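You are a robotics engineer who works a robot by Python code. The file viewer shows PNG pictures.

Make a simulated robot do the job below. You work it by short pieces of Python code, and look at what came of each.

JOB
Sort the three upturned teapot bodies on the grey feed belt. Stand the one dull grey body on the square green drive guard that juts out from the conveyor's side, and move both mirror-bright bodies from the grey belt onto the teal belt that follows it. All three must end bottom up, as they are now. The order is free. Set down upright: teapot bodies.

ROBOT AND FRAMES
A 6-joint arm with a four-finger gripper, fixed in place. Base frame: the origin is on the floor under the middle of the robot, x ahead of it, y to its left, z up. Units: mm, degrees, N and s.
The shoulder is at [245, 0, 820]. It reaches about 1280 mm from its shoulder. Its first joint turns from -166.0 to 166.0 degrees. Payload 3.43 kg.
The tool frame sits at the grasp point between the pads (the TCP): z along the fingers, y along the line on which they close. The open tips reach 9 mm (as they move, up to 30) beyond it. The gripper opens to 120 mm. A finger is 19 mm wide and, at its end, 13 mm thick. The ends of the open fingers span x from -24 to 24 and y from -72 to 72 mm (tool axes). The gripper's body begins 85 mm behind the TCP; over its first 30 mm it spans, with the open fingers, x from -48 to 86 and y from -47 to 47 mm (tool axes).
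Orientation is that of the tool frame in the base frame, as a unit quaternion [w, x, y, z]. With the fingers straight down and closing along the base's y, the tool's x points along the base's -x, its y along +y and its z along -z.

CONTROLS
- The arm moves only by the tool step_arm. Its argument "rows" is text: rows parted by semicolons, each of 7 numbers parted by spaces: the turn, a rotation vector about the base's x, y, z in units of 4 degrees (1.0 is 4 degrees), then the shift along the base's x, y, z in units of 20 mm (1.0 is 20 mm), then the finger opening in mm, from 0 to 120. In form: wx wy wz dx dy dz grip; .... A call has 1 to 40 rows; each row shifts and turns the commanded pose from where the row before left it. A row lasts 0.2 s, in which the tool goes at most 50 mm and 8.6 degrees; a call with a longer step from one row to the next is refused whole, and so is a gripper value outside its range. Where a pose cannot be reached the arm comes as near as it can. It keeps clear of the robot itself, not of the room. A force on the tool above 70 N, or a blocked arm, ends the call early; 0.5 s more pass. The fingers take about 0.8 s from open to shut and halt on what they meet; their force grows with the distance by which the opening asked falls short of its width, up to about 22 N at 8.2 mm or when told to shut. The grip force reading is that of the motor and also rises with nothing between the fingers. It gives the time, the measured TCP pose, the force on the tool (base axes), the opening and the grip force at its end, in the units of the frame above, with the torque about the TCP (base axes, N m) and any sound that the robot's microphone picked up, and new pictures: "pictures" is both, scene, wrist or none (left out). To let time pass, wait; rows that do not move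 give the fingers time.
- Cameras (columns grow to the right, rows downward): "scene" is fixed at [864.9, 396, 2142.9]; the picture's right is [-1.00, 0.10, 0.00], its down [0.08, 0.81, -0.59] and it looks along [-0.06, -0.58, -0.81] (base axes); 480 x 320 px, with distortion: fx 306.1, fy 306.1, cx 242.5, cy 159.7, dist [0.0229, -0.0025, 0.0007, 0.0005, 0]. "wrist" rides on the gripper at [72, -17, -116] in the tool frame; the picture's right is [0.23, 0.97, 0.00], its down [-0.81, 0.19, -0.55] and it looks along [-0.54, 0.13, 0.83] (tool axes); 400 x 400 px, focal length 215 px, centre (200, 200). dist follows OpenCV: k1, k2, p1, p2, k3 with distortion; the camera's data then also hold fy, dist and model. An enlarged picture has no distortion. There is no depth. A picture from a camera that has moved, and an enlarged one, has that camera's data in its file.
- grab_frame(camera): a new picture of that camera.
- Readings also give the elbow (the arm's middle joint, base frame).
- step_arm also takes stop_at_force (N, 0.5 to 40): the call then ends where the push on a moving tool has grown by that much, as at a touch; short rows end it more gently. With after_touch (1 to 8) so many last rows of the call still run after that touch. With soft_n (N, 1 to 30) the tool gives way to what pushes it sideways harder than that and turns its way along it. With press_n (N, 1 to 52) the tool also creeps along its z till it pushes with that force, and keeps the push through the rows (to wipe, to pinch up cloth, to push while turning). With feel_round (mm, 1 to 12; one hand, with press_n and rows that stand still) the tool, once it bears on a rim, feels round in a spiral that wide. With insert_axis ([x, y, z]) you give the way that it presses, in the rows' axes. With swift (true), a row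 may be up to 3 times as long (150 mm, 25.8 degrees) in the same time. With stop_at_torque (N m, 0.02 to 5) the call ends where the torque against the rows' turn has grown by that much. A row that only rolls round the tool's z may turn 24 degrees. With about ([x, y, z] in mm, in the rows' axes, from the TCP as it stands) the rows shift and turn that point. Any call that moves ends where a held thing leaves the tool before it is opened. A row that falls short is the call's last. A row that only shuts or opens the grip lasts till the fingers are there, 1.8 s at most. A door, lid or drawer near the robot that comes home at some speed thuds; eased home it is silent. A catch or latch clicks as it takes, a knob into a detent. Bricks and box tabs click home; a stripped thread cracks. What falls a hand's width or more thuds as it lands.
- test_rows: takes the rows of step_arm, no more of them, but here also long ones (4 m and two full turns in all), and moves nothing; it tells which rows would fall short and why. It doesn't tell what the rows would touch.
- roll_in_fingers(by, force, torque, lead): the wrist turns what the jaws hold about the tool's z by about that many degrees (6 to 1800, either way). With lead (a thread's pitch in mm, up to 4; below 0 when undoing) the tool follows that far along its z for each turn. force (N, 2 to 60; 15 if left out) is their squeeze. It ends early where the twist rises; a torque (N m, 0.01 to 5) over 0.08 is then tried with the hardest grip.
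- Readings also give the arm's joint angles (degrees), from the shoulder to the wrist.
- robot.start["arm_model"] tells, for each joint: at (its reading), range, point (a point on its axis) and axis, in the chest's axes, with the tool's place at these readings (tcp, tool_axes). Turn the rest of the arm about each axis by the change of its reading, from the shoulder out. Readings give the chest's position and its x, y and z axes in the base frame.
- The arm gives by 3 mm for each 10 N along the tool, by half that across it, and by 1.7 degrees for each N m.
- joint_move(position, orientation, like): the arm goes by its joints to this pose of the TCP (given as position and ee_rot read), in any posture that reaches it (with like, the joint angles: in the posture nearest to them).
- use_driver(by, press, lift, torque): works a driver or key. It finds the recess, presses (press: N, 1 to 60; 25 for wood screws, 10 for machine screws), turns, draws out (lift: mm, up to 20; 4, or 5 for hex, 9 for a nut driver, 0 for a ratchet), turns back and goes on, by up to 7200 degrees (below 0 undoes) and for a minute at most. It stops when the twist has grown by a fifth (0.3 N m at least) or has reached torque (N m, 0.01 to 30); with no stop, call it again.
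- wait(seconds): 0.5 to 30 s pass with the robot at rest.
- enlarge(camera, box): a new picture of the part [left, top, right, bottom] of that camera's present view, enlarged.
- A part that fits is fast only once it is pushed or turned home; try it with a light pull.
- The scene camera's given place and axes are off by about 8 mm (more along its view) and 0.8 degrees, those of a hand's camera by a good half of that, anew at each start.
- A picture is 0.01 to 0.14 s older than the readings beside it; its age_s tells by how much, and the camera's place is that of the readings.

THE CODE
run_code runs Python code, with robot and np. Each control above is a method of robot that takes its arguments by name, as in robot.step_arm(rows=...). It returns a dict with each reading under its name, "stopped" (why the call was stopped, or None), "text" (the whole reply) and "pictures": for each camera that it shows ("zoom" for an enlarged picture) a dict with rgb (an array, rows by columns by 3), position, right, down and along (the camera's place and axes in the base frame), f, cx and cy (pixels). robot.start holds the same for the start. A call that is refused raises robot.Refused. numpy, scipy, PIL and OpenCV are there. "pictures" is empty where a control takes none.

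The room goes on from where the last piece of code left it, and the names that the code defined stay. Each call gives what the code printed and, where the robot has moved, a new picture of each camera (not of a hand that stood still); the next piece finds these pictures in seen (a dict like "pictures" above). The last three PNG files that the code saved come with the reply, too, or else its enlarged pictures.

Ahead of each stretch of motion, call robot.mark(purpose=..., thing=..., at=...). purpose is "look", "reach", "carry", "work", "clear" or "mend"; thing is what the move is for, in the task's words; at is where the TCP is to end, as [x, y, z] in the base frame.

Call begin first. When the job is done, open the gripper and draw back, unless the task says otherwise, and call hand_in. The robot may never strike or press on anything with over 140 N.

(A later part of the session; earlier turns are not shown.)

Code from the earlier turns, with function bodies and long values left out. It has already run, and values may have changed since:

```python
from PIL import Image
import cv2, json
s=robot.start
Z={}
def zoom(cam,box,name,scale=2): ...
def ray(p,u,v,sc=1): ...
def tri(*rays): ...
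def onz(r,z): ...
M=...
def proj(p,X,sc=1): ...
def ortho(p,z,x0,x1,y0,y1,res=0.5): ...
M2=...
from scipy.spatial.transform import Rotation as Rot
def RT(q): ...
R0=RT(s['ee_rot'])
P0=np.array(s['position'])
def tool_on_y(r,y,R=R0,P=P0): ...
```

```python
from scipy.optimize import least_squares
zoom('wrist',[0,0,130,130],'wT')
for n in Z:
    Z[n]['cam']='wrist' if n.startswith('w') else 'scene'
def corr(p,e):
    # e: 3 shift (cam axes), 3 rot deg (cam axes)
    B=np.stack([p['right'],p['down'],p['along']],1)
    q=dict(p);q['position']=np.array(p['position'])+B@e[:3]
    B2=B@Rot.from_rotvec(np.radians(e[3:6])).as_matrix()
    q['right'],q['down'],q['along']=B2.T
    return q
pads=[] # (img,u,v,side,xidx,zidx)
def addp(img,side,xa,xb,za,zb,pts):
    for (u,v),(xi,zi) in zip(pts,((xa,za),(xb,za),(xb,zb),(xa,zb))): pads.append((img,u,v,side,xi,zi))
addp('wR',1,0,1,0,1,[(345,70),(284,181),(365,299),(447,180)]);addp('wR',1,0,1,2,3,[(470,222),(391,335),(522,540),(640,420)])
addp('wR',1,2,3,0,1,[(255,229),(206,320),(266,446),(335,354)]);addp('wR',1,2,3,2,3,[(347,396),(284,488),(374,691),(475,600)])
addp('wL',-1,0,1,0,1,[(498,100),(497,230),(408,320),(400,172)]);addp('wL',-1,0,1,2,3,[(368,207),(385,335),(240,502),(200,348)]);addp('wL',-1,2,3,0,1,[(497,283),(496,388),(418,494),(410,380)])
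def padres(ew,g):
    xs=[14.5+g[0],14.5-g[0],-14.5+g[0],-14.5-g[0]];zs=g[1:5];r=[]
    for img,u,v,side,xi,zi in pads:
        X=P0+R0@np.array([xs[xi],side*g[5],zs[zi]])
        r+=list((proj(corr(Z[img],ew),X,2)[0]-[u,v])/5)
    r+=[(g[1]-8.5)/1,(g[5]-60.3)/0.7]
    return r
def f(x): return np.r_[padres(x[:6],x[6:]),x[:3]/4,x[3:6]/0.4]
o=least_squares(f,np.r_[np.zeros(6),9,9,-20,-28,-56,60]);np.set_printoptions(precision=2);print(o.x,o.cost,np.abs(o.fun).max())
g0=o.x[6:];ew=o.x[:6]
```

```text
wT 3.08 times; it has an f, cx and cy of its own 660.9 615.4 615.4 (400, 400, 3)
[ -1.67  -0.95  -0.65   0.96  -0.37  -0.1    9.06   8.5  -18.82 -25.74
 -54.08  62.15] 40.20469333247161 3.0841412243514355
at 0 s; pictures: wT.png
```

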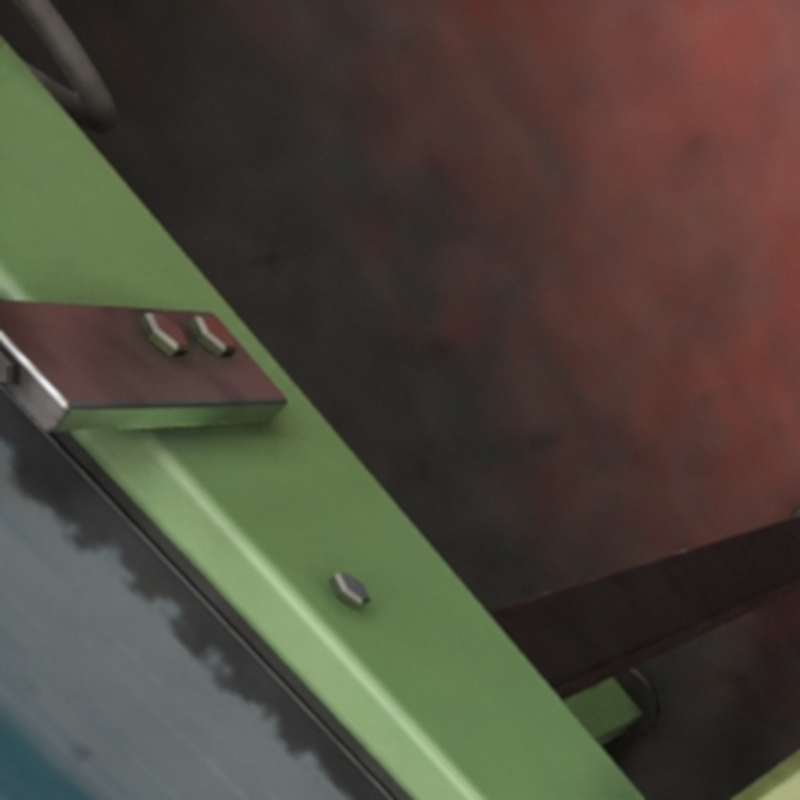

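```python
obs={ # (pot,img): dict
('A','A'):dict(ring=[(344,262),(421,199),(497,262),(421,326)],disc=[(260,255),(420,134),(587,268),(420,399)],rim=[(425,616),(330,596),(270,547),(520,590),(580,527)],side=[(221,310),(232,440),(619,330),(607,450)],tip=[(789,441)]),
('B','B'):dict(ring=[(321,230),(407,152),(487,222),(400,297)],disc=[(222,235),(410,69),(577,215),(395,378)],rim=[(425,582),(330,561),(260,503),(520,557),(590,488)],side=[(198,330),(220,425),(622,260),(626,380)],tip=[(828,382)]),
('C','C'):dict(ring=[(233,278),(340,169),(424,243),(315,358)],disc=[(129,300),(355,72),(528,220),(290,466)],rim=[(400,613),(300,592),(500,590),(600,505),(650,410)],side=[(590,160),(180,515)],tip=[(876,212)]),
('B','wB'):dict(rim=[(330,272),(240,288),(170,325),(480,293),(560,338),(610,395)],side=[(632,560),(600,770),(60,530),(25,620)],tip=[(436,62)]),
('C','wS'):dict(tip=[(707,539)]),
}
pts_match={**{k:M[k] for k in ('g_outer_teal','g_outer_near','g_inner_near','g_inner_teal','bolt','g_bot_near')},**{k:M2[k] for k in ('blotch','blotch2','plate')},
 'sidebolt':(('sT2',745,534,2),('wT',351,588,2)),'br1':(('sT2',824,468,2),('wT',167,333,2)),'br2':(('sT2',818,488,2),('wT',215,334,2)),'tealspot':(('sT2',620,414,2),('wT',80,752,2))}
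def cam(img,x): return corr(Z[img],x[0:6] if Z[img]['cam']=='wrist' else x[6:12])
names=['z0','H','R','Rr','Rd','Ri','rt','ht','Ax','Ay','Aa','Bx','By','Ba','Cx','Cy','Ca','zg']
x0=np.r_[np.zeros(12),g0,900,135,75,73,60,28,147,10,780,-375,170,923,-232,178,1232,43,194,908]
def unp(x): return dict(zip(names,x[18:]))
def resid(x,ret=False):
    m=unp(x);r=[]
    r+=list(np.array(padres(x[:6],x[12:18]))*0.4)
    r+=list(x[:3]/3)+list(x[3:6]/0.35)+list(x[6:9]/np.array([6,6,10]))+list(x[9:12]/0.6)
    for (pot,img),ob in obs.items():
        c=np.array([m[pot+'x'],m[pot+'y']]);p=cam(img,x)
        for k,pp in ob.items():
            for u,v in pp:
                ry=ray(p,u,v,2)
                if k in('ring','disc','rim'):
                    z=m['z0']+(0 if k=='rim' else m['H'])
                    r.append((np.linalg.norm(onz(ry,z)[:2]-c)-m[{'ring':'Ri','disc':'Rd','rim':'Rr'}[k]])/0.7)
                elif k=='side':
                    d=ry[1][:2]/np.linalg.norm(ry[1][:2]);w=c-ry[0][:2]
                    r.append((abs(d[0]*w[1]-d[1]*w[0])-m['R'])/0.7)
                else:
                    a=np.radians(m[pot+'a']);X=np.r_[c+m['rt']*np.array([np.cos(a),np.sin(a)]),m['z0']+m['ht']]
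                    r+=list(np.cross(X-ry[0],ry[1])/0.7)
    PP={}
    for k,v in pts_match.items():
        rs=[ray(cam(n,x),u,w,sc) for n,u,w,sc in v];X,_=tri(*rs);PP[k]=X
        for o_,d_ in rs: r+=list(np.cross(X-o_,d_)/(1.5 if k=='g_bot_near' else 0.7))
        if k.startswith('g_') and 'bot' not in k: r.append((X[2]-m['zg'])/0.8)
        if k.startswith('blotch'): r.append((X[2]-m['z0'])/1.0)
    r+=list((PP['g_bot_near']-PP['g_outer_near'])[:2]/1.5)
    return PP if ret else np.array(r)
o=least_squares(resid,x0);xf=o.x
print(o.cost,np.abs(o.fun).max());print(xf[:12]);print({k:round(v,1) for k,v in unp(xf).items()})
for k,v in resid(xf,True).items(): print(k,v)
sd=np.sqrt(np.diag(np.linalg.inv(o.jac.T@o.jac)));print(dict(zip(names,sd[18:].round(1))))
```

```text
125.01799072729628 6.239184364338826
[-1.85 -0.47 -1.53  0.9  -0.3  -0.01  3.48  7.21 18.81  0.63  0.53 -0.71]
{'z0': np.float64(912.3), 'H': np.float64(139.7), 'R': np.float64(72.8), 'Rr': np.float64(66.3), 'Rd': np.float64(58.4), 'Ri': np.float64(27.7), 'rt': np.float64(146.5), 'ht': np.float64(3.7), 'Ax': np.float64(763.2), 'Ay': np.float64(-372.3), 'Aa': np.float64(179.8), 'Bx': np.float64(904.8), 'By': np.float64(-232.1), 'Ba': np.float64(179.8), 'Cx': np.float64(1200.5), 'Cy': np.float64(41.9), 'Ca': np.float64(198.2), 'zg': np.float64(920.5)}
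g_outer_teal [ 403.9  -246.84  921.84]
g_outer_near [ 535.19 -115.97  920.54]
g_inner_near [ 603.76 -184.2   920.02]
g_inner_teal [ 471.88 -317.12  919.66]
bolt [ 483.39 -302.39  926.62]
g_bot_near [ 530.88 -117.63  515.28]
blotch [ 766.87 -198.91  907.23]
blotch2 [ 713.89 -249.31  906.04]
plate [ 627.68 -159.11  906.07]
sidebolt [ 438.62 -452.45  886.55]
br1 [ 378.4  -496.43  889.16]
br2 [ 377.92 -495.88  868.42]
tealspot [ 505.27 -533.78  909.52]
{'z0': np.float64(4.7), 'H': np.float64(1.5), 'R': np.float64(0.6), 'Rr': np.float64(0.7), 'Rd': np.float64(0.5), 'Ri': np.float64(0.3), 'rt': np.float64(1.3), 'ht': np.float64(0.9), 'Ax': np.float64(3.9), 'Ay': np.float64(2.3), 'Aa': np.float64(0.4), 'Bx': np.float64(4.9), 'By': np.float64(2.1), 'Ba': np.float64(0.3), 'Cx': np.float64(7.2), 'Cy': np.float64(3.8), 'Ca': np.float64(0.4), 'zg': np.float64(4.5)}
at 0 s; pictures: none, as the robot has not moved
```

```python
names=['z0','H','R','Rr','Rd','Ri','rt','ht','Ax','Ay','Aa','Bx','By','Ba','Cx','Cy','Ca','zg','hf','rf']
x0=np.r_[np.zeros(12),g0,900,135,75,73,60,28,147,10,780,-375,170,923,-232,178,1232,43,194,908,20,15]
TH=np.linspace(0,2*np.pi,1441)
def circ(c,r,z,th=TH): return np.stack([c[0]+r*np.cos(th),c[1]+r*np.sin(th),np.full(len(th),z)],1)
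extra=[]
def resid(x,ret=False):
    m=unp(x);r=[];lab=[]
    def add(l,v):
        v=np.atleast_1d(v); r.extend(v); lab.extend([l]*len(v))
    add('pads',np.array(padres(x[:6],x[12:18]))*0.3)
    add('prior',np.r_[x[:3]/3,x[3:6]/0.35,x[6:9]/np.array([6,6,10]),x[9:12]/0.6])
    add('shape',[(m['rf']-15)/10,(m['Rr']-m['R'])/2])
    for (pot,img),ob in obs.items():
        c=np.array([m[pot+'x'],m[pot+'y']]);p=cam(img,x)
        for k,pp in ob.items():
            for u,v in pp:
                ry=ray(p,u,v,2);l=(pot,img,k,u,v)
                if k in('ring','disc'):
                    add(l,(np.linalg.norm(onz(ry,m['z0']+m['H'])[:2]-c)-m[{'ring':'Ri','disc':'Rd'}[k]])/0.7)
                elif k=='rim':
                    X=circ(c,m['Rr']-m['rf'],m['z0']+m['hf'])
                    add(l,(np.linalg.norm(np.cross(X-ry[0],ry[1]),axis=1).min()-m['rf'])/0.7)
                elif k=='side':
                    d=ry[1][:2]/np.linalg.norm(ry[1][:2]);w=c-ry[0][:2]
                    add(l,(abs(d[0]*w[1]-d[1]*w[0])-m['R'])/0.7)
                else:
                    a=np.radians(m[pot+'a']);X=np.r_[c+m['rt']*np.array([np.cos(a),np.sin(a)]),m['z0']+m['ht']]
                    add(l,np.cross(X-ry[0],ry[1])/0.7)
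    PP={}
    for k,v in pts_match.items():
        rs=[ray(cam(n,x),u,w,sc) for n,u,w,sc in v];X,_=tri(*rs);PP[k]=X
        for o_,d_ in rs: add(k,np.cross(X-o_,d_)/(1.5 if k=='g_bot_near' else 0.7))
        if k.startswith('g_') and 'bot' not in k: add(k+'z',(X[2]-m['zg'])/0.8)
        if k.startswith('blotch'): add(k+'z',(X[2]-m['z0'])/1.0)
    add('vert',(PP['g_bot_near']-PP['g_outer_near'])[:2]/1.5)
    return (PP,lab) if ret else np.array(r)
def fit(x0):
    o=least_squares(resid,x0,loss='soft_l1',f_scale=1.5);xf=o.x
    print(o.cost);print(xf[:12]);print({k:round(float(v),1) for k,v in unp(xf).items()})
    PP,lab=resid(xf,True)
    print([(l,round(float(v),1)) for l,v in zip(lab,resid(xf)) if abs(v)>2])
    for k,v in PP.items(): print(k,v)
    sd=np.sqrt(np.diag(np.linalg.pinv(o.jac.T@o.jac)));print(dict(zip(names,sd[18:].round(1).tolist())))
    return xf,PP
xf,PP=fit(x0)
def overlay(img,pot,x,extra=()):
    m=unp(x);p=cam(img,x);im=cv2.resize(p['rgb'],None,fx=2,fy=2,interpolation=cv2.INTER_CUBIC)
    im=(255*(im/255.)**0.7).astype('u1')
    c=np.array([m[pot+'x'],m[pot+'y']]);th=np.linspace(0,2*np.pi,120)
    for r_,z in ((m['Ri'],m['H']),(m['Rd'],m['H']),(m['R'],m['H']-20),(m['Rr'],m['hf'])):
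        for u,v in proj(p,circ(c,r_,z+m['z0'],th),2): cv2.circle(im,(int(u),int(v)),1,(255,0,0),-1)
    for X in extra:
        for u,v in proj(p,X,2): cv2.circle(im,(int(u),int(v)),1,(0,255,255),-1)
    Image.fromarray(im).save('ov_'+img+'.png')
overlay('B','B',xf);overlay('C','C',xf);overlay('wB','B',xf)
```

```text
38.72543545798027
[-1.28 -1.64 -0.51  0.39 -0.54 -0.13  0.71  0.4   5.13  0.39  0.25 -0.53]
{'z0': 903.7, 'H': 148.8, 'R': 73.6, 'Rr': 71.6, 'Rd': 59.0, 'Ri': 28.0, 'rt': 147.6, 'ht': 11.1, 'Ax': 772.4, 'Ay': -374.1, 'Aa': 179.5, 'Bx': 914.7, 'By': -233.3, 'Ba': 179.8, 'Cx': 1215.2, 'Cy': 42.6, 'Ca': 197.9, 'zg': 916.1, 'hf': 23.9, 'rf': 24.6}
[(('A', 'A', 'side', 232, 440), -2.3), (('B', 'B', 'disc', 222, 235), 2.1), (('B', 'B', 'disc', 410, 69), 2.7), (('C', 'C', 'side', 590, 160), 2.8), (('C', 'C', 'side', 180, 515), 2.2)]
g_outer_teal [ 408.65 -248.38  916.81]
g_outer_near [ 541.45 -116.11  916.25]
g_inner_near [ 611.   -185.11  916.15]
g_inner_teal [ 477.55 -319.62  914.69]
bolt [ 489.13 -304.72  921.85]
g_bot_near [ 540.43 -117.67  505.29]
blotch [ 776.37 -199.95  904.54]
blotch2 [ 722.75 -250.96  902.9 ]
plate [ 635.32 -159.72  902.22]
sidebolt [ 444.18 -456.69  880.72]
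br1 [ 383.16 -501.31  882.73]
br2 [ 382.85 -500.66  861.85]
tealspot [ 511.58 -539.11  904.45]
{'z0': 5.3, 'H': 1.9, 'R': 0.7, 'Rr': 1.0, 'Rd': 0.6, 'Ri': 0.3, 'rt': 1.4, 'ht': 1.3, 'Ax': 4.3, 'Ay': 2.8, 'Aa': 0.5, 'Bx': 5.3, 'By': 2.8, 'Ba': 0.4, 'Cx': 7.8, 'Cy': 4.7, 'Ca': 0.4, 'zg': 5.0, 'hf': 3.6, 'rf': 7.1}
at 0 s; pictures: ov_B.png, ov_C.png, ov_wB.png
```

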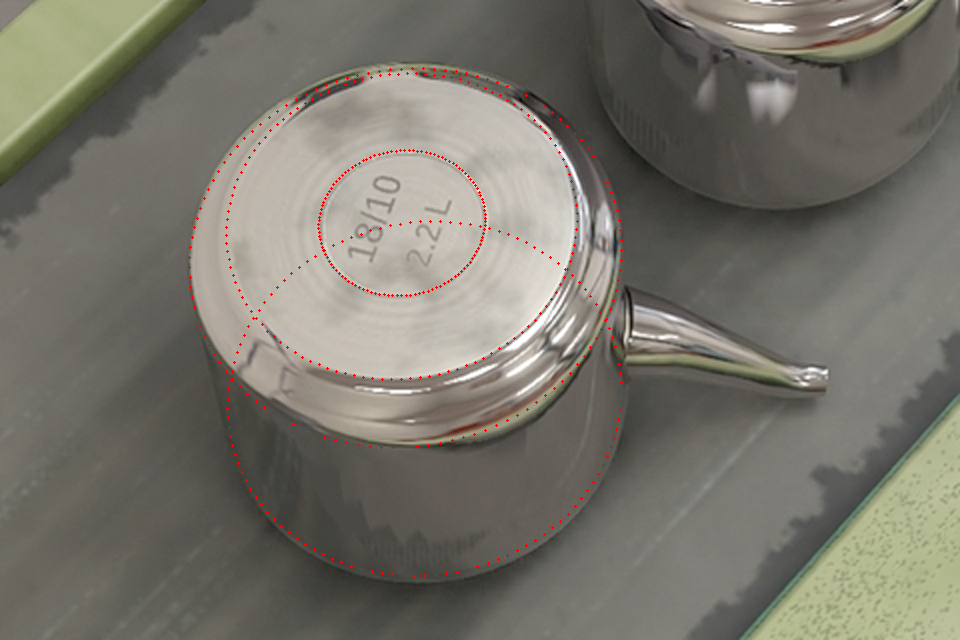

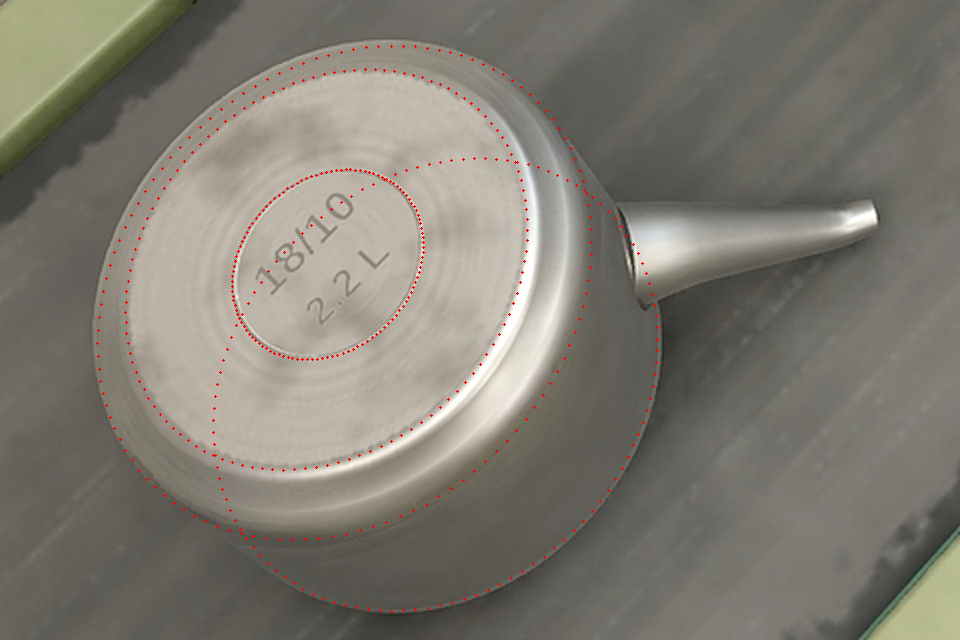

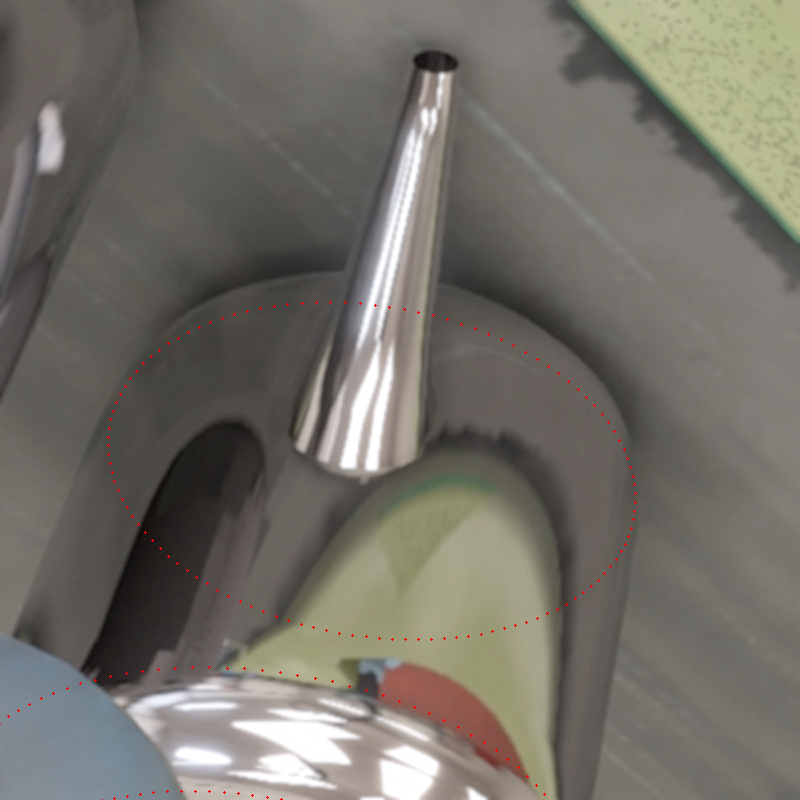

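```python
m=unp(xf)
def onplane(ry,pot,m):
    a=np.radians(m[pot+'a']);u=np.array([np.cos(a),np.sin(a),0]);n=np.array([-u[1],u[0],0]);c=np.array([m[pot+'x'],m[pot+'y'],m['z0']])
    t=((c-ry[0])@n)/(ry[1]@n);X=ry[0]+t*ry[1];return (X-c)@u,X[2]-m['z0'],t
p=cam('sBs',xf)
for a,b in (((232,150),(228,400)),((310,182),(290,388)),((400,224),(360,390)),((490,275),(445,405)),((580,324),(540,425)),((660,356),(640,446)),((760,365),(757,440))):
    ra,rb=ray(p,*a,2),ray(p,*b,2);d=ra[1]+rb[1];d/=np.linalg.norm(d)
    r_,h_,t=onplane((ra[0],d),'B',m);print('B r %.1f h %.1f dia %.1f'%(r_,h_,t*np.linalg.norm(ra[1]-rb[1])))
p=cam('sCs',xf)
for a,b in (((175,192),(250,460)),((300,188),(325,420)),((400,189),(420,387)),((500,193),(520,362)),((600,197),(620,338)),((700,198),(720,310)),((820,184),(842,255))):
    ra,rb=ray(p,*a,2),ray(p,*b,2);d=ra[1]+rb[1];d/=np.linalg.norm(d)
    r_,h_,t=onplane((ra[0],d),'C',m);print('C r %.1f h %.1f dia %.1f'%(r_,h_,t*np.linalg.norm(ra[1]-rb[1])))
p=cam('sT2',xf)
G0=PP['g_inner_teal'];eu=(PP['g_inner_teal']-PP['g_inner_near'])[:2];eu/=np.linalg.norm(eu);ev=np.array([-eu[1],eu[0]]);print(eu,ev)
def uv(X): return np.array([(X[:2]-G0[:2])@eu,(X[:2]-G0[:2])@ev])
for n,img,u,v,z in (('seam far','sT2',122,380,903),('seam near','sG',558*2/3,176*2/3,903),('far post','sT2',265,222,906),('near post top','sT2',832,403,960),('wire tip','sT2',752,260,960),('wire tip','sT2',752,260,1010),('white start','sT2',850,355,960),('white end','sT',888,170,960),('far rail','sT2',308,186,960),('far rail','sT',595,112,960),('line','sT',693,40,903),('line','sT',930,213,903),('far edge','sAll',130,638,915),('far outer','sAll',65,638,915),('far outer','sAll',710,72,915),('near edge','sAll',522,638,915)):
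    X=onz(ray(cam(img,xf),u,v,2),z);print(n,X,uv(X))
for k in 'ABC': print(k,uv(np.array([m[k+'x'],m[k+'y']])))
for k,v in PP.items(): print(k,uv(v))
```

```text
B r 74.0 h 58.6 dia 33.3
B r 83.4 h 54.3 dia 27.7
B r 94.2 h 46.3 dia 22.9
B r 106.2 h 34.9 dia 18.6
B r 119.0 h 22.7 dia 14.8
B r 131.7 h 12.8 dia 12.7
B r 146.9 h 9.9 dia 10.3
C r 72.5 h 60.5 dia 34.6
C r 84.3 h 54.4 dia 28.8
C r 95.5 h 46.6 dia 24.7
C r 106.8 h 36.4 dia 21.4
C r 118.2 h 25.8 dia 18.1
C r 130.2 h 16.3 dia 14.6
C r 146.0 h 11.1 dia 9.7
[-0.7  -0.71] [ 0.71 -0.7 ]
seam far [ 826.6  -594.84  903.  ] [-50.47 441.62]
seam near [ 591.15 -356.82  903.  ] [-53.61 106.84]
far post [ 721.1  -720.91  906.  ] [113.33 455.53]
near post top [ 396.07 -494.94  960.  ] [181.84  65.64]
wire tip [ 419.53 -613.75  960.  ] [249.65 165.97]
wire tip [ 438.38 -571.02 1010.  ] [206.04 149.26]
white start [ 375.82 -531.31  960.  ] [221.92  76.88]
white end [  82.38 -941.58  960.  ] [719.83 157.53]
far rail [ 696.06 -701.34  960.  ] [117.07 423.97]
far rail [  331.06 -1043.22   960.  ] [616.85 405.65]
line [  181.65 -1215.94   903.  ] [844.69 421.23]
line [  23.77 -943.72  903.  ] [762.64 117.43]
far edge [1546.2   137.65  915.  ] [-1077.28   436.56]
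far outer [1617.62  131.24  915.  ] [-1123.04   491.77]
far outer [ 862.2  -621.83  915.  ] [-56.39 485.9 ]
near edge [1113.82  176.4   915.  ] [-800.26  102.32]
A [-168.97  247.71]
B [-369.2   249.53]
C [-776.69  268.53]
g_outer_teal [ -2.05 -99.09]
g_outer_near [-189.48  -97.97]
g_inner_near [-189.49    0.  ]
g_inner_teal [0. 0.]
bolt [-18.74  -2.28]
g_bot_near [-187.66  -97.6 ]
blotch [-295.42  127.84]
blotch2 [-221.45  125.7 ]
plate [-224.64   -0.62]
sidebolt [120.8   72.86]
br1 [195.45  60.96]
br2 [195.21  60.28]
tealspot [131.84 178.74]
at 0 s; pictures: none, as the robot has not moved
```

```python
from scipy.spatial.transform import Slerp
last=s
def toolR(az,tilt):
    a=np.radians(az);t=np.radians(tilt);u=np.array([np.cos(a),np.sin(a),0]);k=np.array([0,0,1.])
    x=u*np.cos(t)-k*np.sin(t);z=-u*np.sin(t)-k*np.cos(t)
    return np.stack([x,np.cross(z,x),z],1)
def rounded(pts,rad=60):
    pts=[np.array(p,float) for p in pts];out=[pts[0]]
    for i in range(1,len(pts)-1):
        a,b,c=pts[i-1],pts[i],pts[i+1];la,lc=np.linalg.norm(a-b),np.linalg.norm(c-b)
        ra=min(rad,la*(0.8 if i==1 else 0.5));rc=min(rad,lc*(0.8 if i==len(pts)-2 else 0.5))
        p0=b+(a-b)/la*ra;p2=b+(c-b)/lc*rc
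        for t in np.linspace(0,1,20): out.append((1-t)**2*p0+2*t*(1-t)*b+t*t*p2)
    out.append(pts[-1]);return np.array(out)
def plan(pts,R1,g1,vmax=45,acc=12,rad=60,g0=None,rspan=(0,1),gspan=(0,1),start=None):
    Pn,Rn=(np.array(last['position']),RT(last['ee_rot'])) if start is None else start
    C=rounded([Pn]+list(pts),rad);S=np.r_[0,np.cumsum(np.linalg.norm(np.diff(C,axis=0),axis=1))];L=S[-1]
    sl=Slerp([0,1],Rot.from_matrix([Rn,R1]));g0=g1 if g0 is None else g0
    for n in range(1,41):
        i=np.arange(n);v=np.minimum(vmax,np.minimum((i+0.6)*acc,(n-i-0.4)*acc))
        if v.sum()<L: continue
        ss=np.r_[0,np.cumsum(v)]/v.sum()
        f=np.clip((ss-rspan[0])/(rspan[1]-rspan[0]),0,1)
        if rspan!=(0,1): f=f*f*(3-2*f)
        Rs=sl(f);w=np.degrees((Rs[1:]*Rs[:-1].inv()).as_rotvec())
        if np.linalg.norm(w,axis=1).max()<7: break
    else: raise Exception('too long')
    X=np.stack([np.interp(ss*L,S,C[:,k]) for k in range(3)],1);d=np.diff(X,axis=0)
    g=g0+(g1-g0)*np.clip((ss[1:]-gspan[0])/(gspan[1]-gspan[0]),0,1)
    return ['%.4f %.4f %.4f %.4f %.4f %.4f %.1f'%(*(w[i]/4),*(d[i]/20),g[i]) for i in range(n)]
def go(rows,**k):
    global last
    last=robot.step_arm(rows=';'.join(rows),**k);print(len(rows),'rows;',last['text'].split('chest position')[0].replace('\n',' | '),'STOP:',last['stopped'], last.get('sound'));return last
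def grasp_pose(c,az,z0,r=105.5,h=47,tilt=20):
    a=np.radians(az);return np.array([c[0]+r*np.cos(a),c[1]+r*np.sin(a),z0+h]),toolR(az,tilt)
PA,RA=grasp_pose((m['Ax'],m['Ay']),m['Aa'],m['z0'])
pre=PA-RA[:,2]*85
rows=plan([PA-RA[:,2]*170,pre],RA,64,g0=120,rad=80,vmax=48,acc=15)
print(PA,pre,robot.test_rows(rows=';'.join(rows))['text'])
robot.mark(purpose='reach',thing='first mirror-bright teapot body',at=PA.round(0).tolist())
go(rows)
```

```text
[ 666.9  -373.29  950.72] [ 637.83 -373.05 1030.59] every row is in reach
12 rows; clock: 3.5 | position: [634.5, -374.5, 1030.1] | ee_rot: [0.172, 0.004, 0.985, -0.001] | force: [0.4, 0.9, -0.2] | moment: [0.0, -0.02, 0.0] | gripper_width: 65.1 | grip_force: 0.0 | joint angles: [52.1, -7.6, 0.0, 96.3, 16.3, 77.4, -53.5] | elbow: [201.9, 51.9, 1314.5] | joints allow a turn about the tool's z of: [220.0, -120.0] |  STOP: None None
at 4 s; pictures: scene, wrist
```

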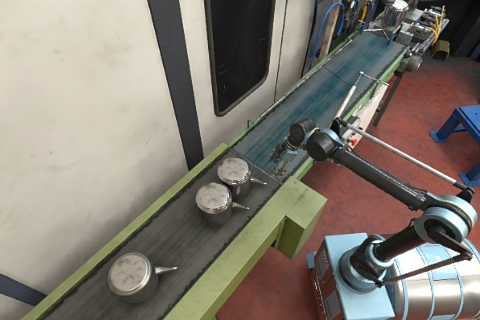

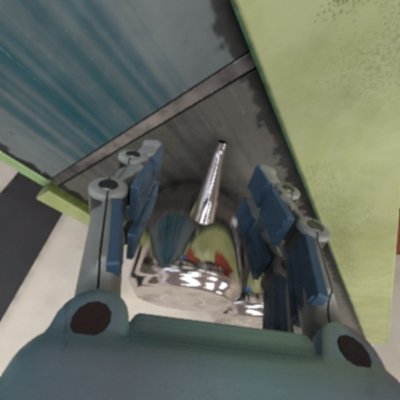

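```python
def zoom(camn,box,name,scale=2,save=True):
    r=robot.enlarge(camera=camn,box=box)
    p=r['pictures']['zoom']; p['cam']=camn; Z[name]=p
    if save:
        im=Image.fromarray(p['rgb']); im=im.resize((im.width*scale,im.height*scale),Image.LANCZOS); im.save(name+'.png')
    return p
print(last['text'])
zoom('scene',[185,110,345,230],'s1')
zoom('scene',[200,145,280,198],'A1')
zoom('wrist',[110,120,310,320],'wA1')
```

```text
clock: 3.5
position: [634.5, -374.5, 1030.1]
ee_rot: [0.172, 0.004, 0.985, -0.001]
force: [0.4, 0.9, -0.2]
moment: [0.0, -0.02, 0.0]
gripper_width: 65.1
grip_force: 0.0
joint angles: [52.1, -7.6, 0.0, 96.3, 16.3, 77.4, -53.5]
elbow: [201.9, 51.9, 1314.5]
joints allow a turn about the tool's z of: [220.0, -120.0]
chest position: [254.7, 0.4, 816.3]
chest axes: [[0.9999, 0.0, -0.0132], [0.0, 1.0, 0.0], [0.0132, 0.0, 0.9999]]
at 4 s; pictures: s1.png, A1.png, wA1.png
```

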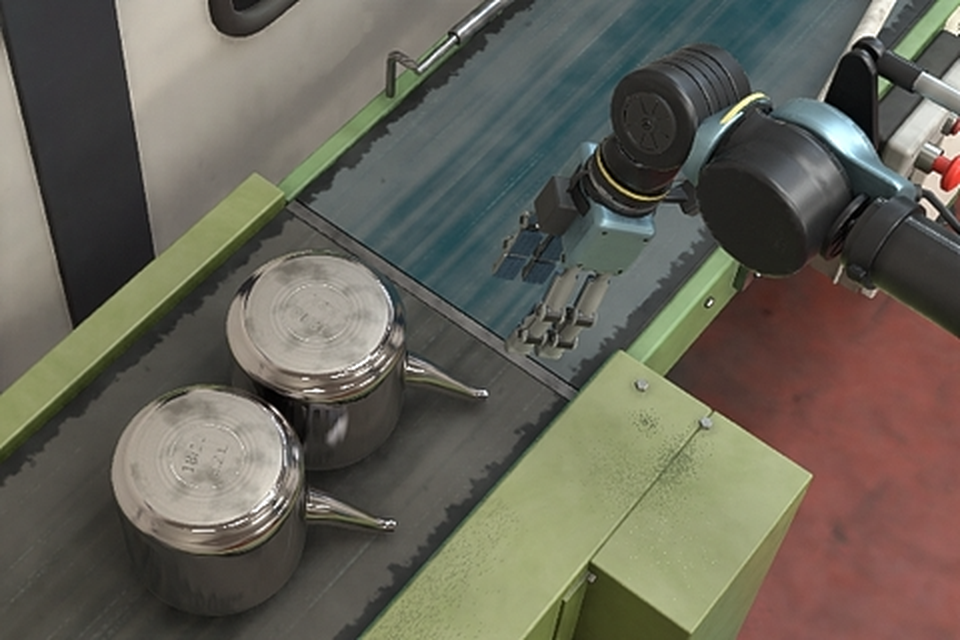

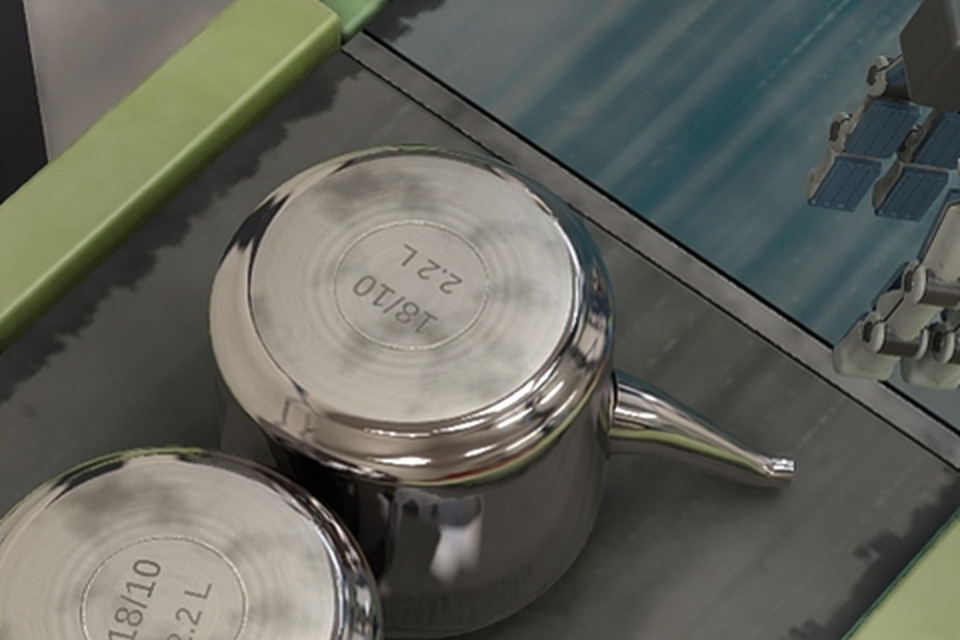

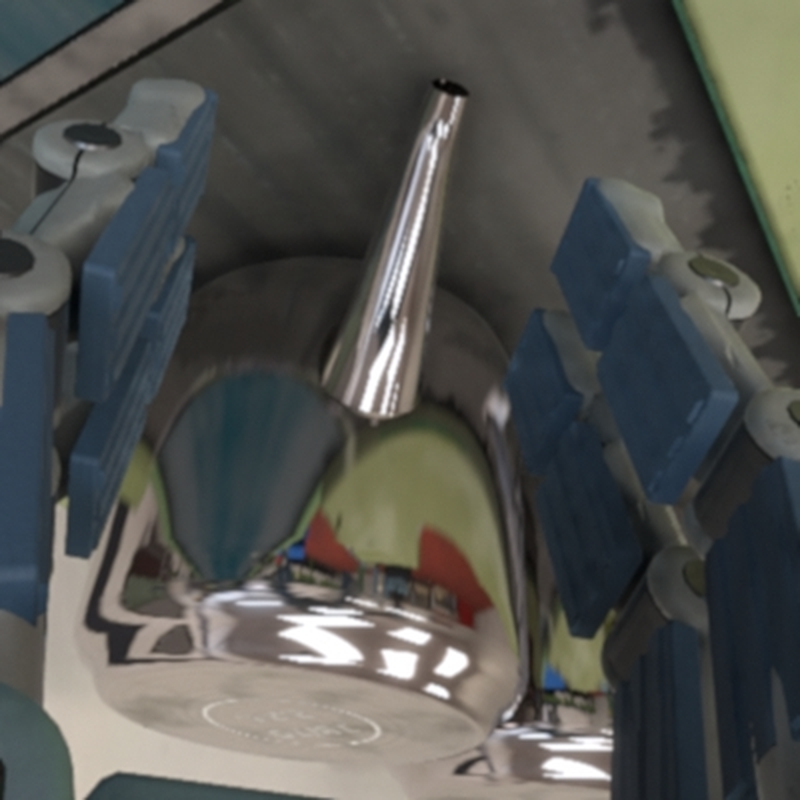

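```python
X=P0.copy();Rr_=R0.copy()
for r in rows:
    v=np.array(r.split(),float);X=X+v[3:6]*20;Rr_=Rot.from_rotvec(np.radians(v[:3]*4)).as_matrix()@Rr_
    tips=[X+Rr_@np.array([-24,y,30]) for y in(-v[6]/2,v[6]/2)]
    print(X.round(1),v[6],'tip gap to wall',round(min(np.linalg.norm(t[:2]-[m['Ax'],m['Ay']]) for t in tips)-74,1),'tip z',tips[0][2].round())
print(onz(ray(cam('A1',xf),411,284,2),m['z0']+m['H']), onz(ray(cam('A1',xf),163,610,2),m['z0']+m['H']))
print(tri(ray(cam('A1',xf),794,469,2),ray(cam('wA1',xf),450,88,2)))
zoom('wrist',[180,130,270,230],'wA1s')
zoom('wrist',[170,0,330,160],'wA1g')
zoom('scene',[255,135,315,190],'sF1')
```

```text
[ 398.5 -168.3 1237.9] 118.8 tip gap to wall 305.1 tip z 1208.0
[ 413.2 -182.6 1228.9] 115.7 tip gap to wall 286.2 tip z 1200.0
[ 437.2 -205.9 1214.4] 110.7 tip gap to wall 255.6 tip z 1186.0
[ 466.6 -234.5 1196.6] 104.4 tip gap to wall 218.5 tip z 1169.0
[ 496.  -263.1 1178.8] 98.2 tip gap to wall 182.3 tip z 1152.0
[ 525.5 -291.8 1160.9] 92.0 tip gap to wall 147.3 tip z 1136.0
[ 554.9 -320.4 1143.1] 85.8 tip gap to wall 114.2 tip z 1119.0
[ 583.8 -346.7 1121.5] 79.6 tip gap to wall 84.6 tip z 1098.0
[ 610.  -365.4 1090.6] 73.3 tip gap to wall 60.1 tip z 1069.0
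[ 626.9 -372.4 1059.4] 68.3 tip gap to wall 44.1 tip z 1039.0
[ 635.  -373.  1038.5] 65.2 tip gap to wall 35.7 tip z 1018.0
[ 637.8 -373.1 1030.6] 64.0 tip gap to wall 32.7 tip z 1011.0
[ 821.13 -357.91 1052.5 ] [ 914.52 -231.58 1052.5 ]
(array([ 673.13, -353.42,  914.15]), [0.2510468017705858, 0.25104680177051264])
at 4 s; pictures: wA1s.png, wA1g.png, sF1.png
```

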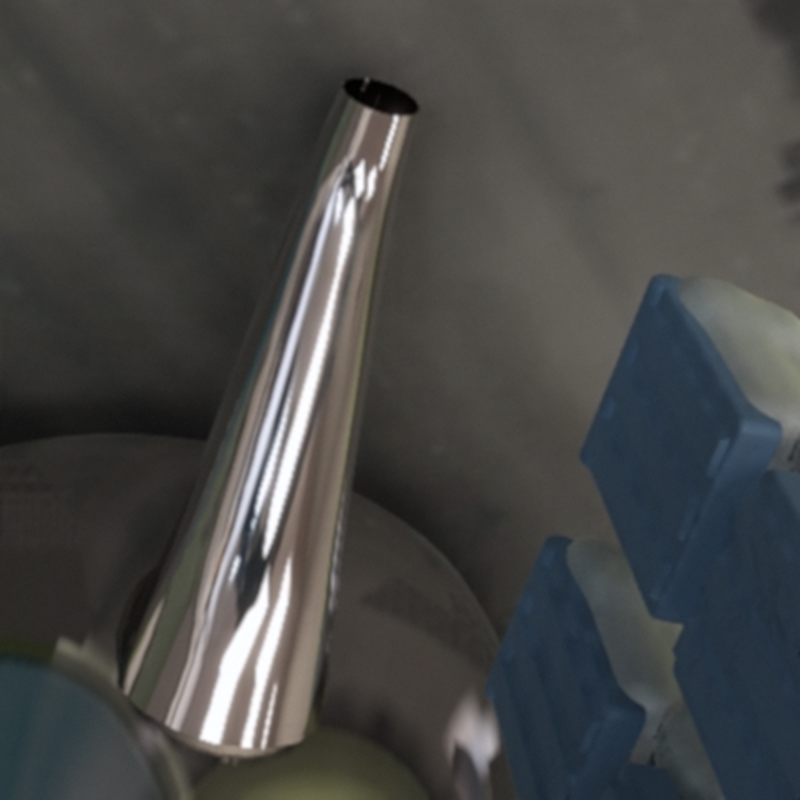

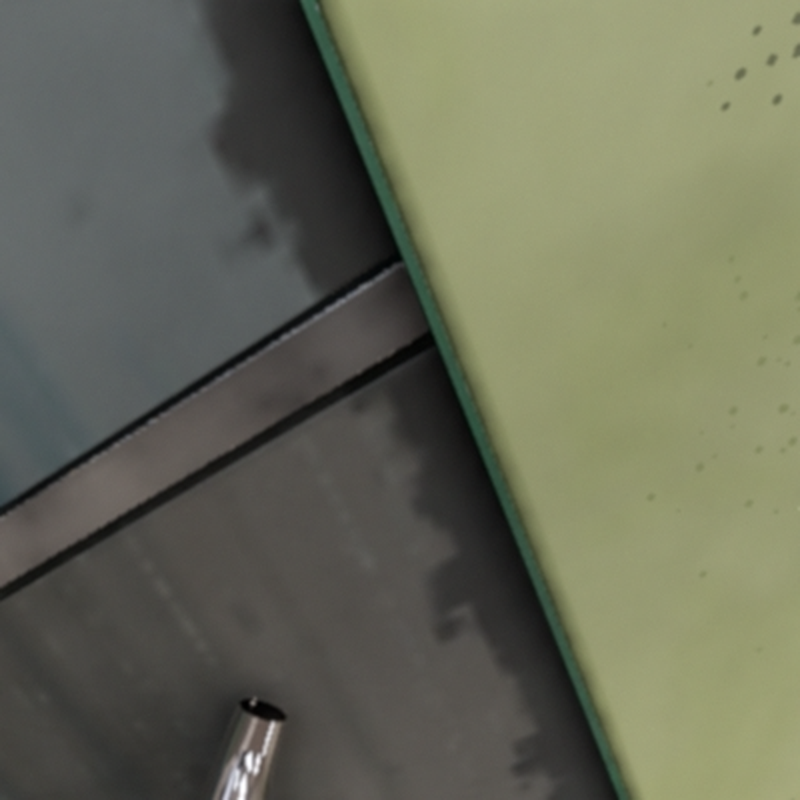

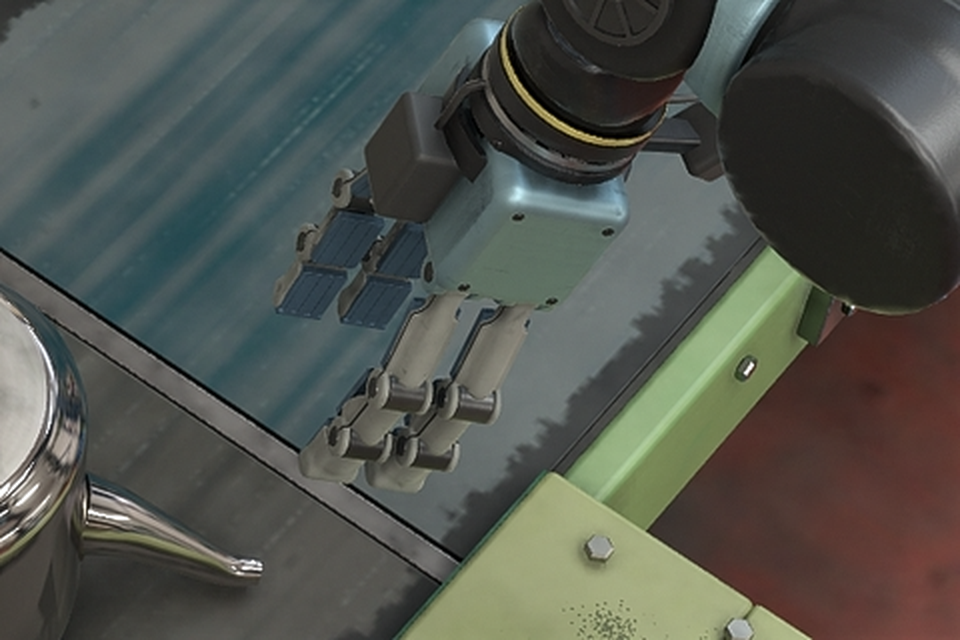

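```python
P1,R1=np.array(last['position']),RT(last['ee_rot'])
del obs[('A','A')]
obs[('A','A1')]=dict(ring=[(334,284),(412,220),(489,284),(410,348)],disc=[(249,280),(412,154),(578,288),(410,421)],rim=[(430,637),(520,607),(580,540)],side=[(211,335),(615,350),(605,470)],tip=[(794,469)])
obs[('A','wA1')]=dict(ring=[(203,712),(381,733),(290,745)],rim=[(300,257),(230,273),(470,308)],side=[(78,610),(520,650)])
obs[('A','wA1s')]=dict(tip=[(381,96)],rim=[(100,433),(20,441),(420,532),(480,608)])
pts_match['blotch3']=(('sE',556,72,2),('wA1g',443,634,2))
base_resid=resid
fing=[('sGr',184,243,P0,R0,(-23.5,-61,8.5)),('sGr',240,240,P0,R0,(-5.5,-61,8.5)),
('sF1',275,313,P1,R1,(-23.5,-33.5,None)),('sF1',322,320,P1,R1,(-5.5,-33.5,None)),('sF1',339,322,P1,R1,(5.5,-33.5,None)),('sF1',385,329,P1,R1,(23.5,-33.5,None)),
('wA1s',655,276,P1,R1,(23.5,33.5,None)),('wA1s',582,458,P1,R1,(5.5,33.5,None)),('wA1s',548,537,P1,R1,(-5.5,33.5,None)),('wA1s',486,690,P1,R1,(-23.5,33.5,None)),('wA1',217,94,P1,R1,(23.5,-33.5,None)),('wA1',196,241,P1,R1,(-5.5,-33.5,None))]
names=names+['tz']
def resid(x,ret=False):
    m=unp(x);r=[];lab=[]
    for img,u,v,P,R,t in fing:
        X=P+R@np.array([t[0],t[1],m['tz'] if t[2] is None else t[2]]);o_,d_=ray(cam(img,x),u,v,2)
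        r+=list(np.cross(X-o_,d_)/(1.5 if img[0]=='s' else 0.7));lab+=[(img,u,v)]*3
    if ret:
        a,b=base_resid(x,True);return a,b+lab
    return np.r_[base_resid(x),r]
x1=np.r_[xf,27];x1[18+8:18+11]=821,-358,178
xf,PP=fit(x1);m=unp(xf)
overlay('wA1','A',xf)
```

```text
47.30284440391084
[-1.39 -3.66 -1.15  0.5  -0.47 -0.17 -2.52  0.77  6.22  0.36  0.44 -0.71]
{'z0': 901.5, 'H': 148.6, 'R': 73.7, 'Rr': 71.3, 'Rd': 58.8, 'Ri': 28.1, 'rt': 148.1, 'ht': 10.8, 'Ax': 819.4, 'Ay': -358.5, 'Aa': 178.1, 'Bx': 913.2, 'By': -233.1, 'Ba': 179.9, 'Cx': 1213.5, 'Cy': 43.5, 'Ca': 197.9, 'zg': 914.2, 'hf': 22.0, 'rf': 21.8, 'tz': 27.2}
[(('B', 'B', 'disc', 222, 235), 2.8), (('B', 'B', 'disc', 410, 69), 3.0), (('C', 'C', 'side', 590, 160), 2.7), (('A', 'wA1', 'side', 520, 650), -2.6)]
g_outer_teal [ 406.09 -248.88  915.27]
g_outer_near [ 539.02 -116.24  914.41]
g_inner_near [ 608.78 -185.25  914.13]
g_inner_teal [ 475.19 -320.14  912.93]
bolt [ 486.81 -305.21  920.05]
g_bot_near [ 536.62 -117.45  503.75]
blotch [ 774.35 -199.84  902.23]
blotch2 [ 720.7  -250.99  900.66]
plate [ 633.06 -159.77  900.16]
sidebolt [ 441.79 -457.28  879.17]
br1 [ 380.73 -501.95  881.43]
br2 [ 380.36 -501.23  860.62]
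tealspot [ 509.44 -539.7   902.73]
blotch3 [ 650.09 -320.25  901.56]
{'z0': 2.2, 'H': 1.0, 'R': 0.3, 'Rr': 0.8, 'Rd': 0.3, 'Ri': 0.2, 'rt': 0.6, 'ht': 0.9, 'Ax': 1.2, 'Ay': 0.6, 'Aa': 0.3, 'Bx': 1.3, 'By': 1.1, 'Ba': 0.3, 'Cx': 2.2, 'Cy': 2.3, 'Ca': 0.4, 'zg': 2.0, 'hf': 3.2, 'rf': 6.0, 'tz': 1.9}
at 4 s; pictures: ov_wA1.png
```

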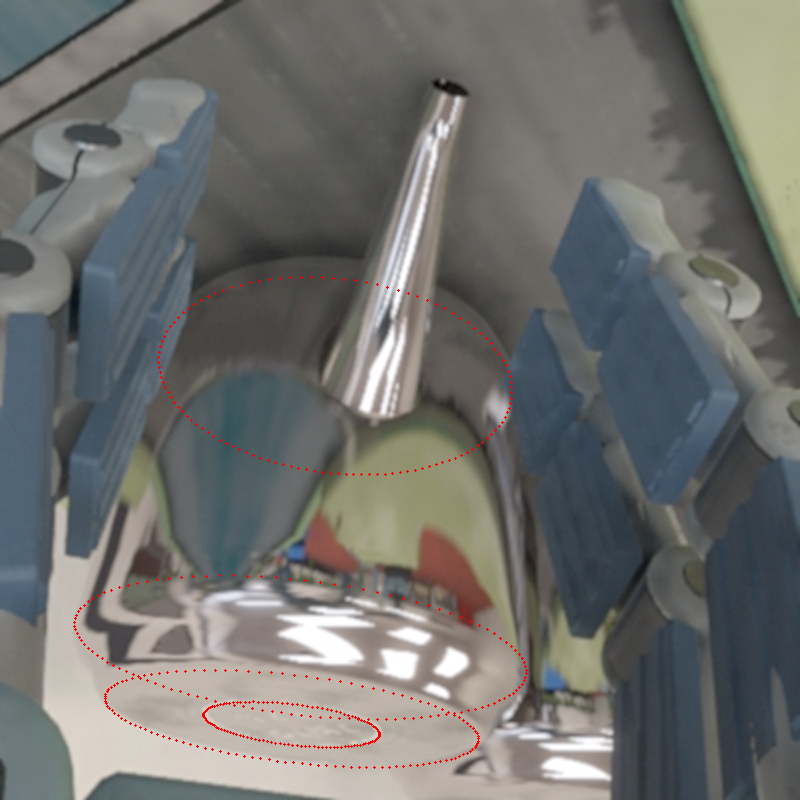

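```python
PA,RA=grasp_pose((m['Ax'],m['Ay']),m['Aa'],901,r=104.5,h=47)
robot.mark(purpose='reach',thing='first mirror-bright teapot body',at=PA.round(0).tolist())
rows=plan([PA-RA[:,2]*45+[-6,0,0],PA],RA,54,g0=64,rad=40,vmax=22,acc=7)
print(PA);go(rows)
zoom('wrist',[100,110,340,350],'wA2');zoom('scene',[215,140,305,200],'sA2');
```

```text
[ 714.94 -354.98  948.  ]
9 rows; clock: 6.0 | position: [713.6, -352.7, 948.1] | ee_rot: [0.175, 0.014, 0.984, -0.004] | force: [-0.4, 0.1, -0.1] | moment: [0.05, -0.03, -0.03] | gripper_width: 53.2 | grip_force: 0.1 | joint angles: [43.5, -1.5, 0.0, 107.6, 14.2, 74.4, -43.8] | elbow: [239.8, 8.4, 1317.2] | joints allow a turn about the tool's z of: [210.0, -130.0] |  STOP: None None
at 6 s; pictures: scene, wrist, wA2.png, sA2.png
```

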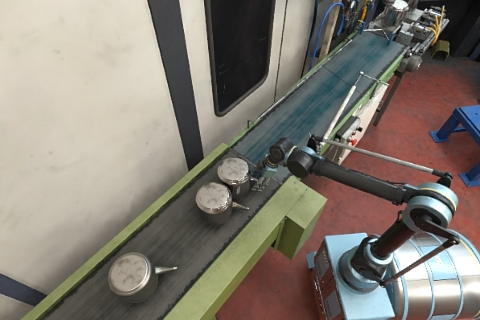

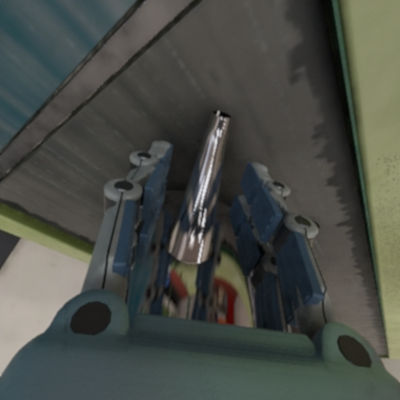

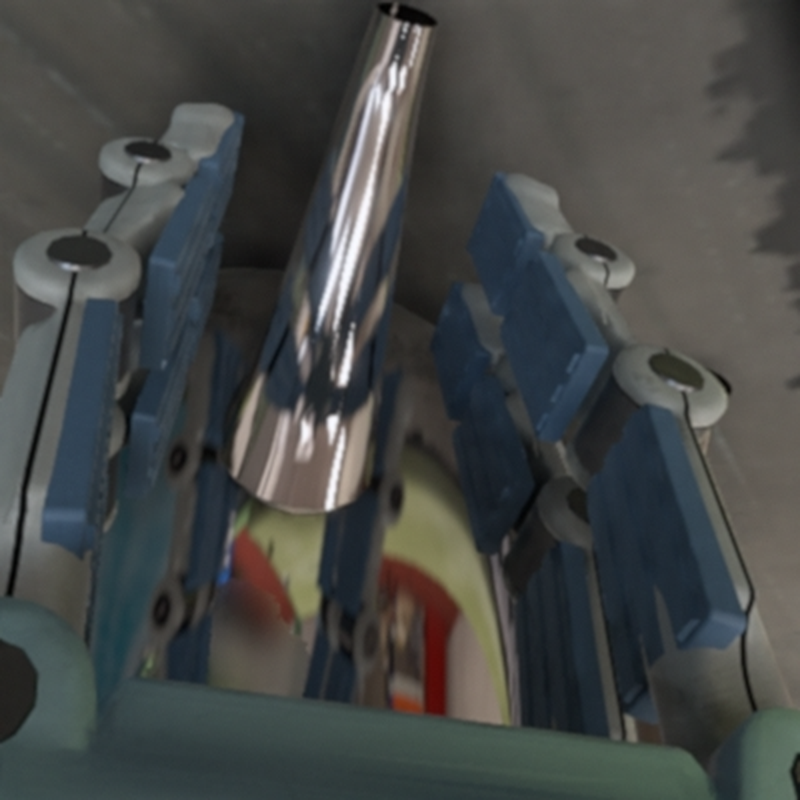

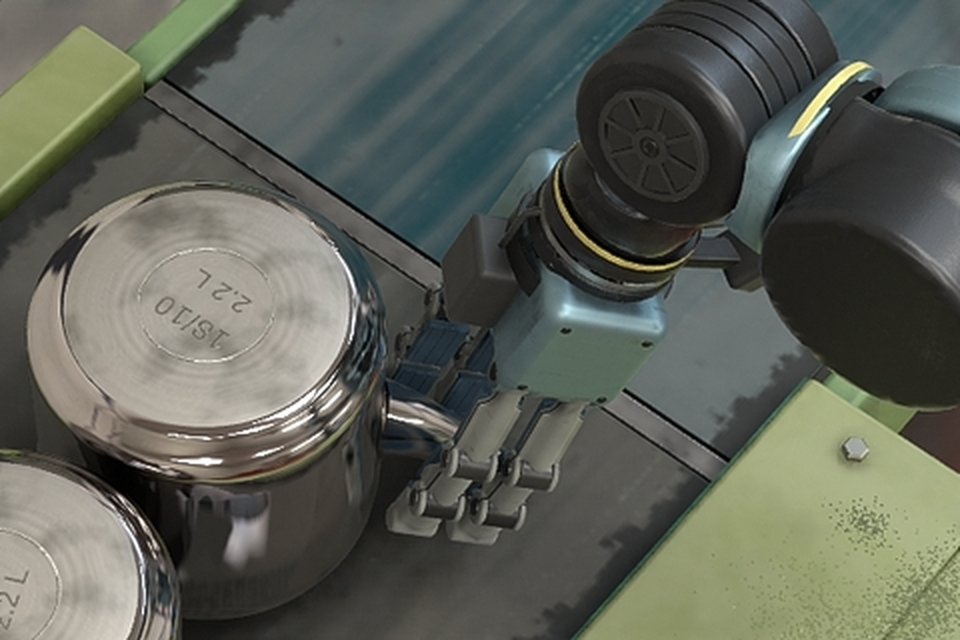

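```python
P2,R2=np.array(last['position']),RT(last['ee_rot'])
obs[('A','wA2')]=dict(tip=[(407,15)],rim=[(250,268),(420,315)])
fing+=[('wA2',500,173,P2,R2,(23.5,27.6,None)),('wA2',469,251,P2,R2,(5.5,27.6,None)),('wA2',455,283,P2,R2,(-5.5,27.6,None)),('wA2',431,348,P2,R2,(-23.5,27.6,None)),('wA2',244,116,P2,R2,(23.5,-27.6,None))]
xf,PP=fit(xf);m=unp(xf)
SP=np.array([(74,59,33),(84,54,28),(95,46,24),(106,35,20),(119,24,16),(131,14,13),(148,10.8,10)])
def spout_pts(pot,m):
    a=np.radians(m[pot+'a']);u=np.array([np.cos(a),np.sin(a),0]);n=np.array([-u[1],u[0],0]);c=np.array([m[pot+'x'],m[pot+'y'],m['z0']])
    out=[]
    for r,h,d in SP:
        for k in(-1,0,1): out.append(c+u*r+n*k*d/2+[0,0,h])
    for t in np.linspace(0,np.pi,20): out.append(c+u*73+n*16.5*np.cos(t)+[0,0,59+16.5*np.sin(t)])
    return np.array(out)
overlay('wA2','A',xf,[spout_pts('A',m)])
print(((spout_pts('A',m)[1:21:3]-P2)@R2))
```

```text
53.607418286232516
[-1.24 -4.24 -1.16  0.44 -0.48 -0.15 -3.01  0.49  5.9   0.35  0.46 -0.69]
{'z0': 901.2, 'H': 148.6, 'R': 73.8, 'Rr': 71.3, 'Rd': 58.8, 'Ri': 28.1, 'rt': 148.1, 'ht': 11.1, 'Ax': 819.5, 'Ay': -358.5, 'Aa': 178.0, 'Bx': 913.4, 'By': -233.2, 'Ba': 179.8, 'Cx': 1214.0, 'Cy': 43.3, 'Ca': 197.8, 'zg': 913.9, 'hf': 21.3, 'rf': 19.9, 'tz': 27.4}
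[(('B', 'B', 'disc', 222, 235), 2.8), (('B', 'B', 'disc', 410, 69), 3.0), (('C', 'C', 'side', 590, 160), 2.7), (('A', 'wA1', 'side', 520, 650), -2.3), (('wA2', 469, 251), -2.2)]
g_outer_teal [ 406.01 -248.78  914.89]
g_outer_near [ 539.09 -116.13  914.1 ]
g_inner_near [ 608.86 -185.18  913.85]
g_inner_teal [ 475.12 -320.09  912.56]
bolt [ 486.75 -305.17  919.68]
g_bot_near [ 536.87 -117.16  503.75]
blotch [ 774.52 -199.82  902.1 ]
blotch2 [ 720.82 -250.98  900.46]
plate [ 633.18 -159.69  899.91]
sidebolt [ 441.67 -457.21  878.84]
br1 [ 380.58 -501.84  881.11]
br2 [ 380.22 -501.08  860.33]
tealspot [ 509.3  -539.72  902.37]
blotch3 [ 650.05 -320.2   901.2 ]
{'z0': 2.1, 'H': 1.0, 'R': 0.3, 'Rr': 0.8, 'Rd': 0.3, 'Ri': 0.2, 'rt': 0.6, 'ht': 0.9, 'Ax': 1.2, 'Ay': 0.6, 'Aa': 0.3, 'Bx': 1.3, 'By': 1.0, 'Ba': 0.3, 'Cx': 2.1, 'Cy': 2.1, 'Ca': 0.4, 'zg': 2.0, 'hf': 3.1, 'rf': 5.7, 'tz': 1.8}
[[-34.21  -2.37  -0.36]
 [-23.1   -2.3    0.88]
 [-10.02  -2.21   4.6 ]
 [  4.1   -2.12  11.13]
 [ 20.1   -2.01  16.97]
 [ 34.81  -1.91  22.22]
 [ 51.87  -1.8   19.36]]
at 6 s; pictures: ov_wA2.png
```

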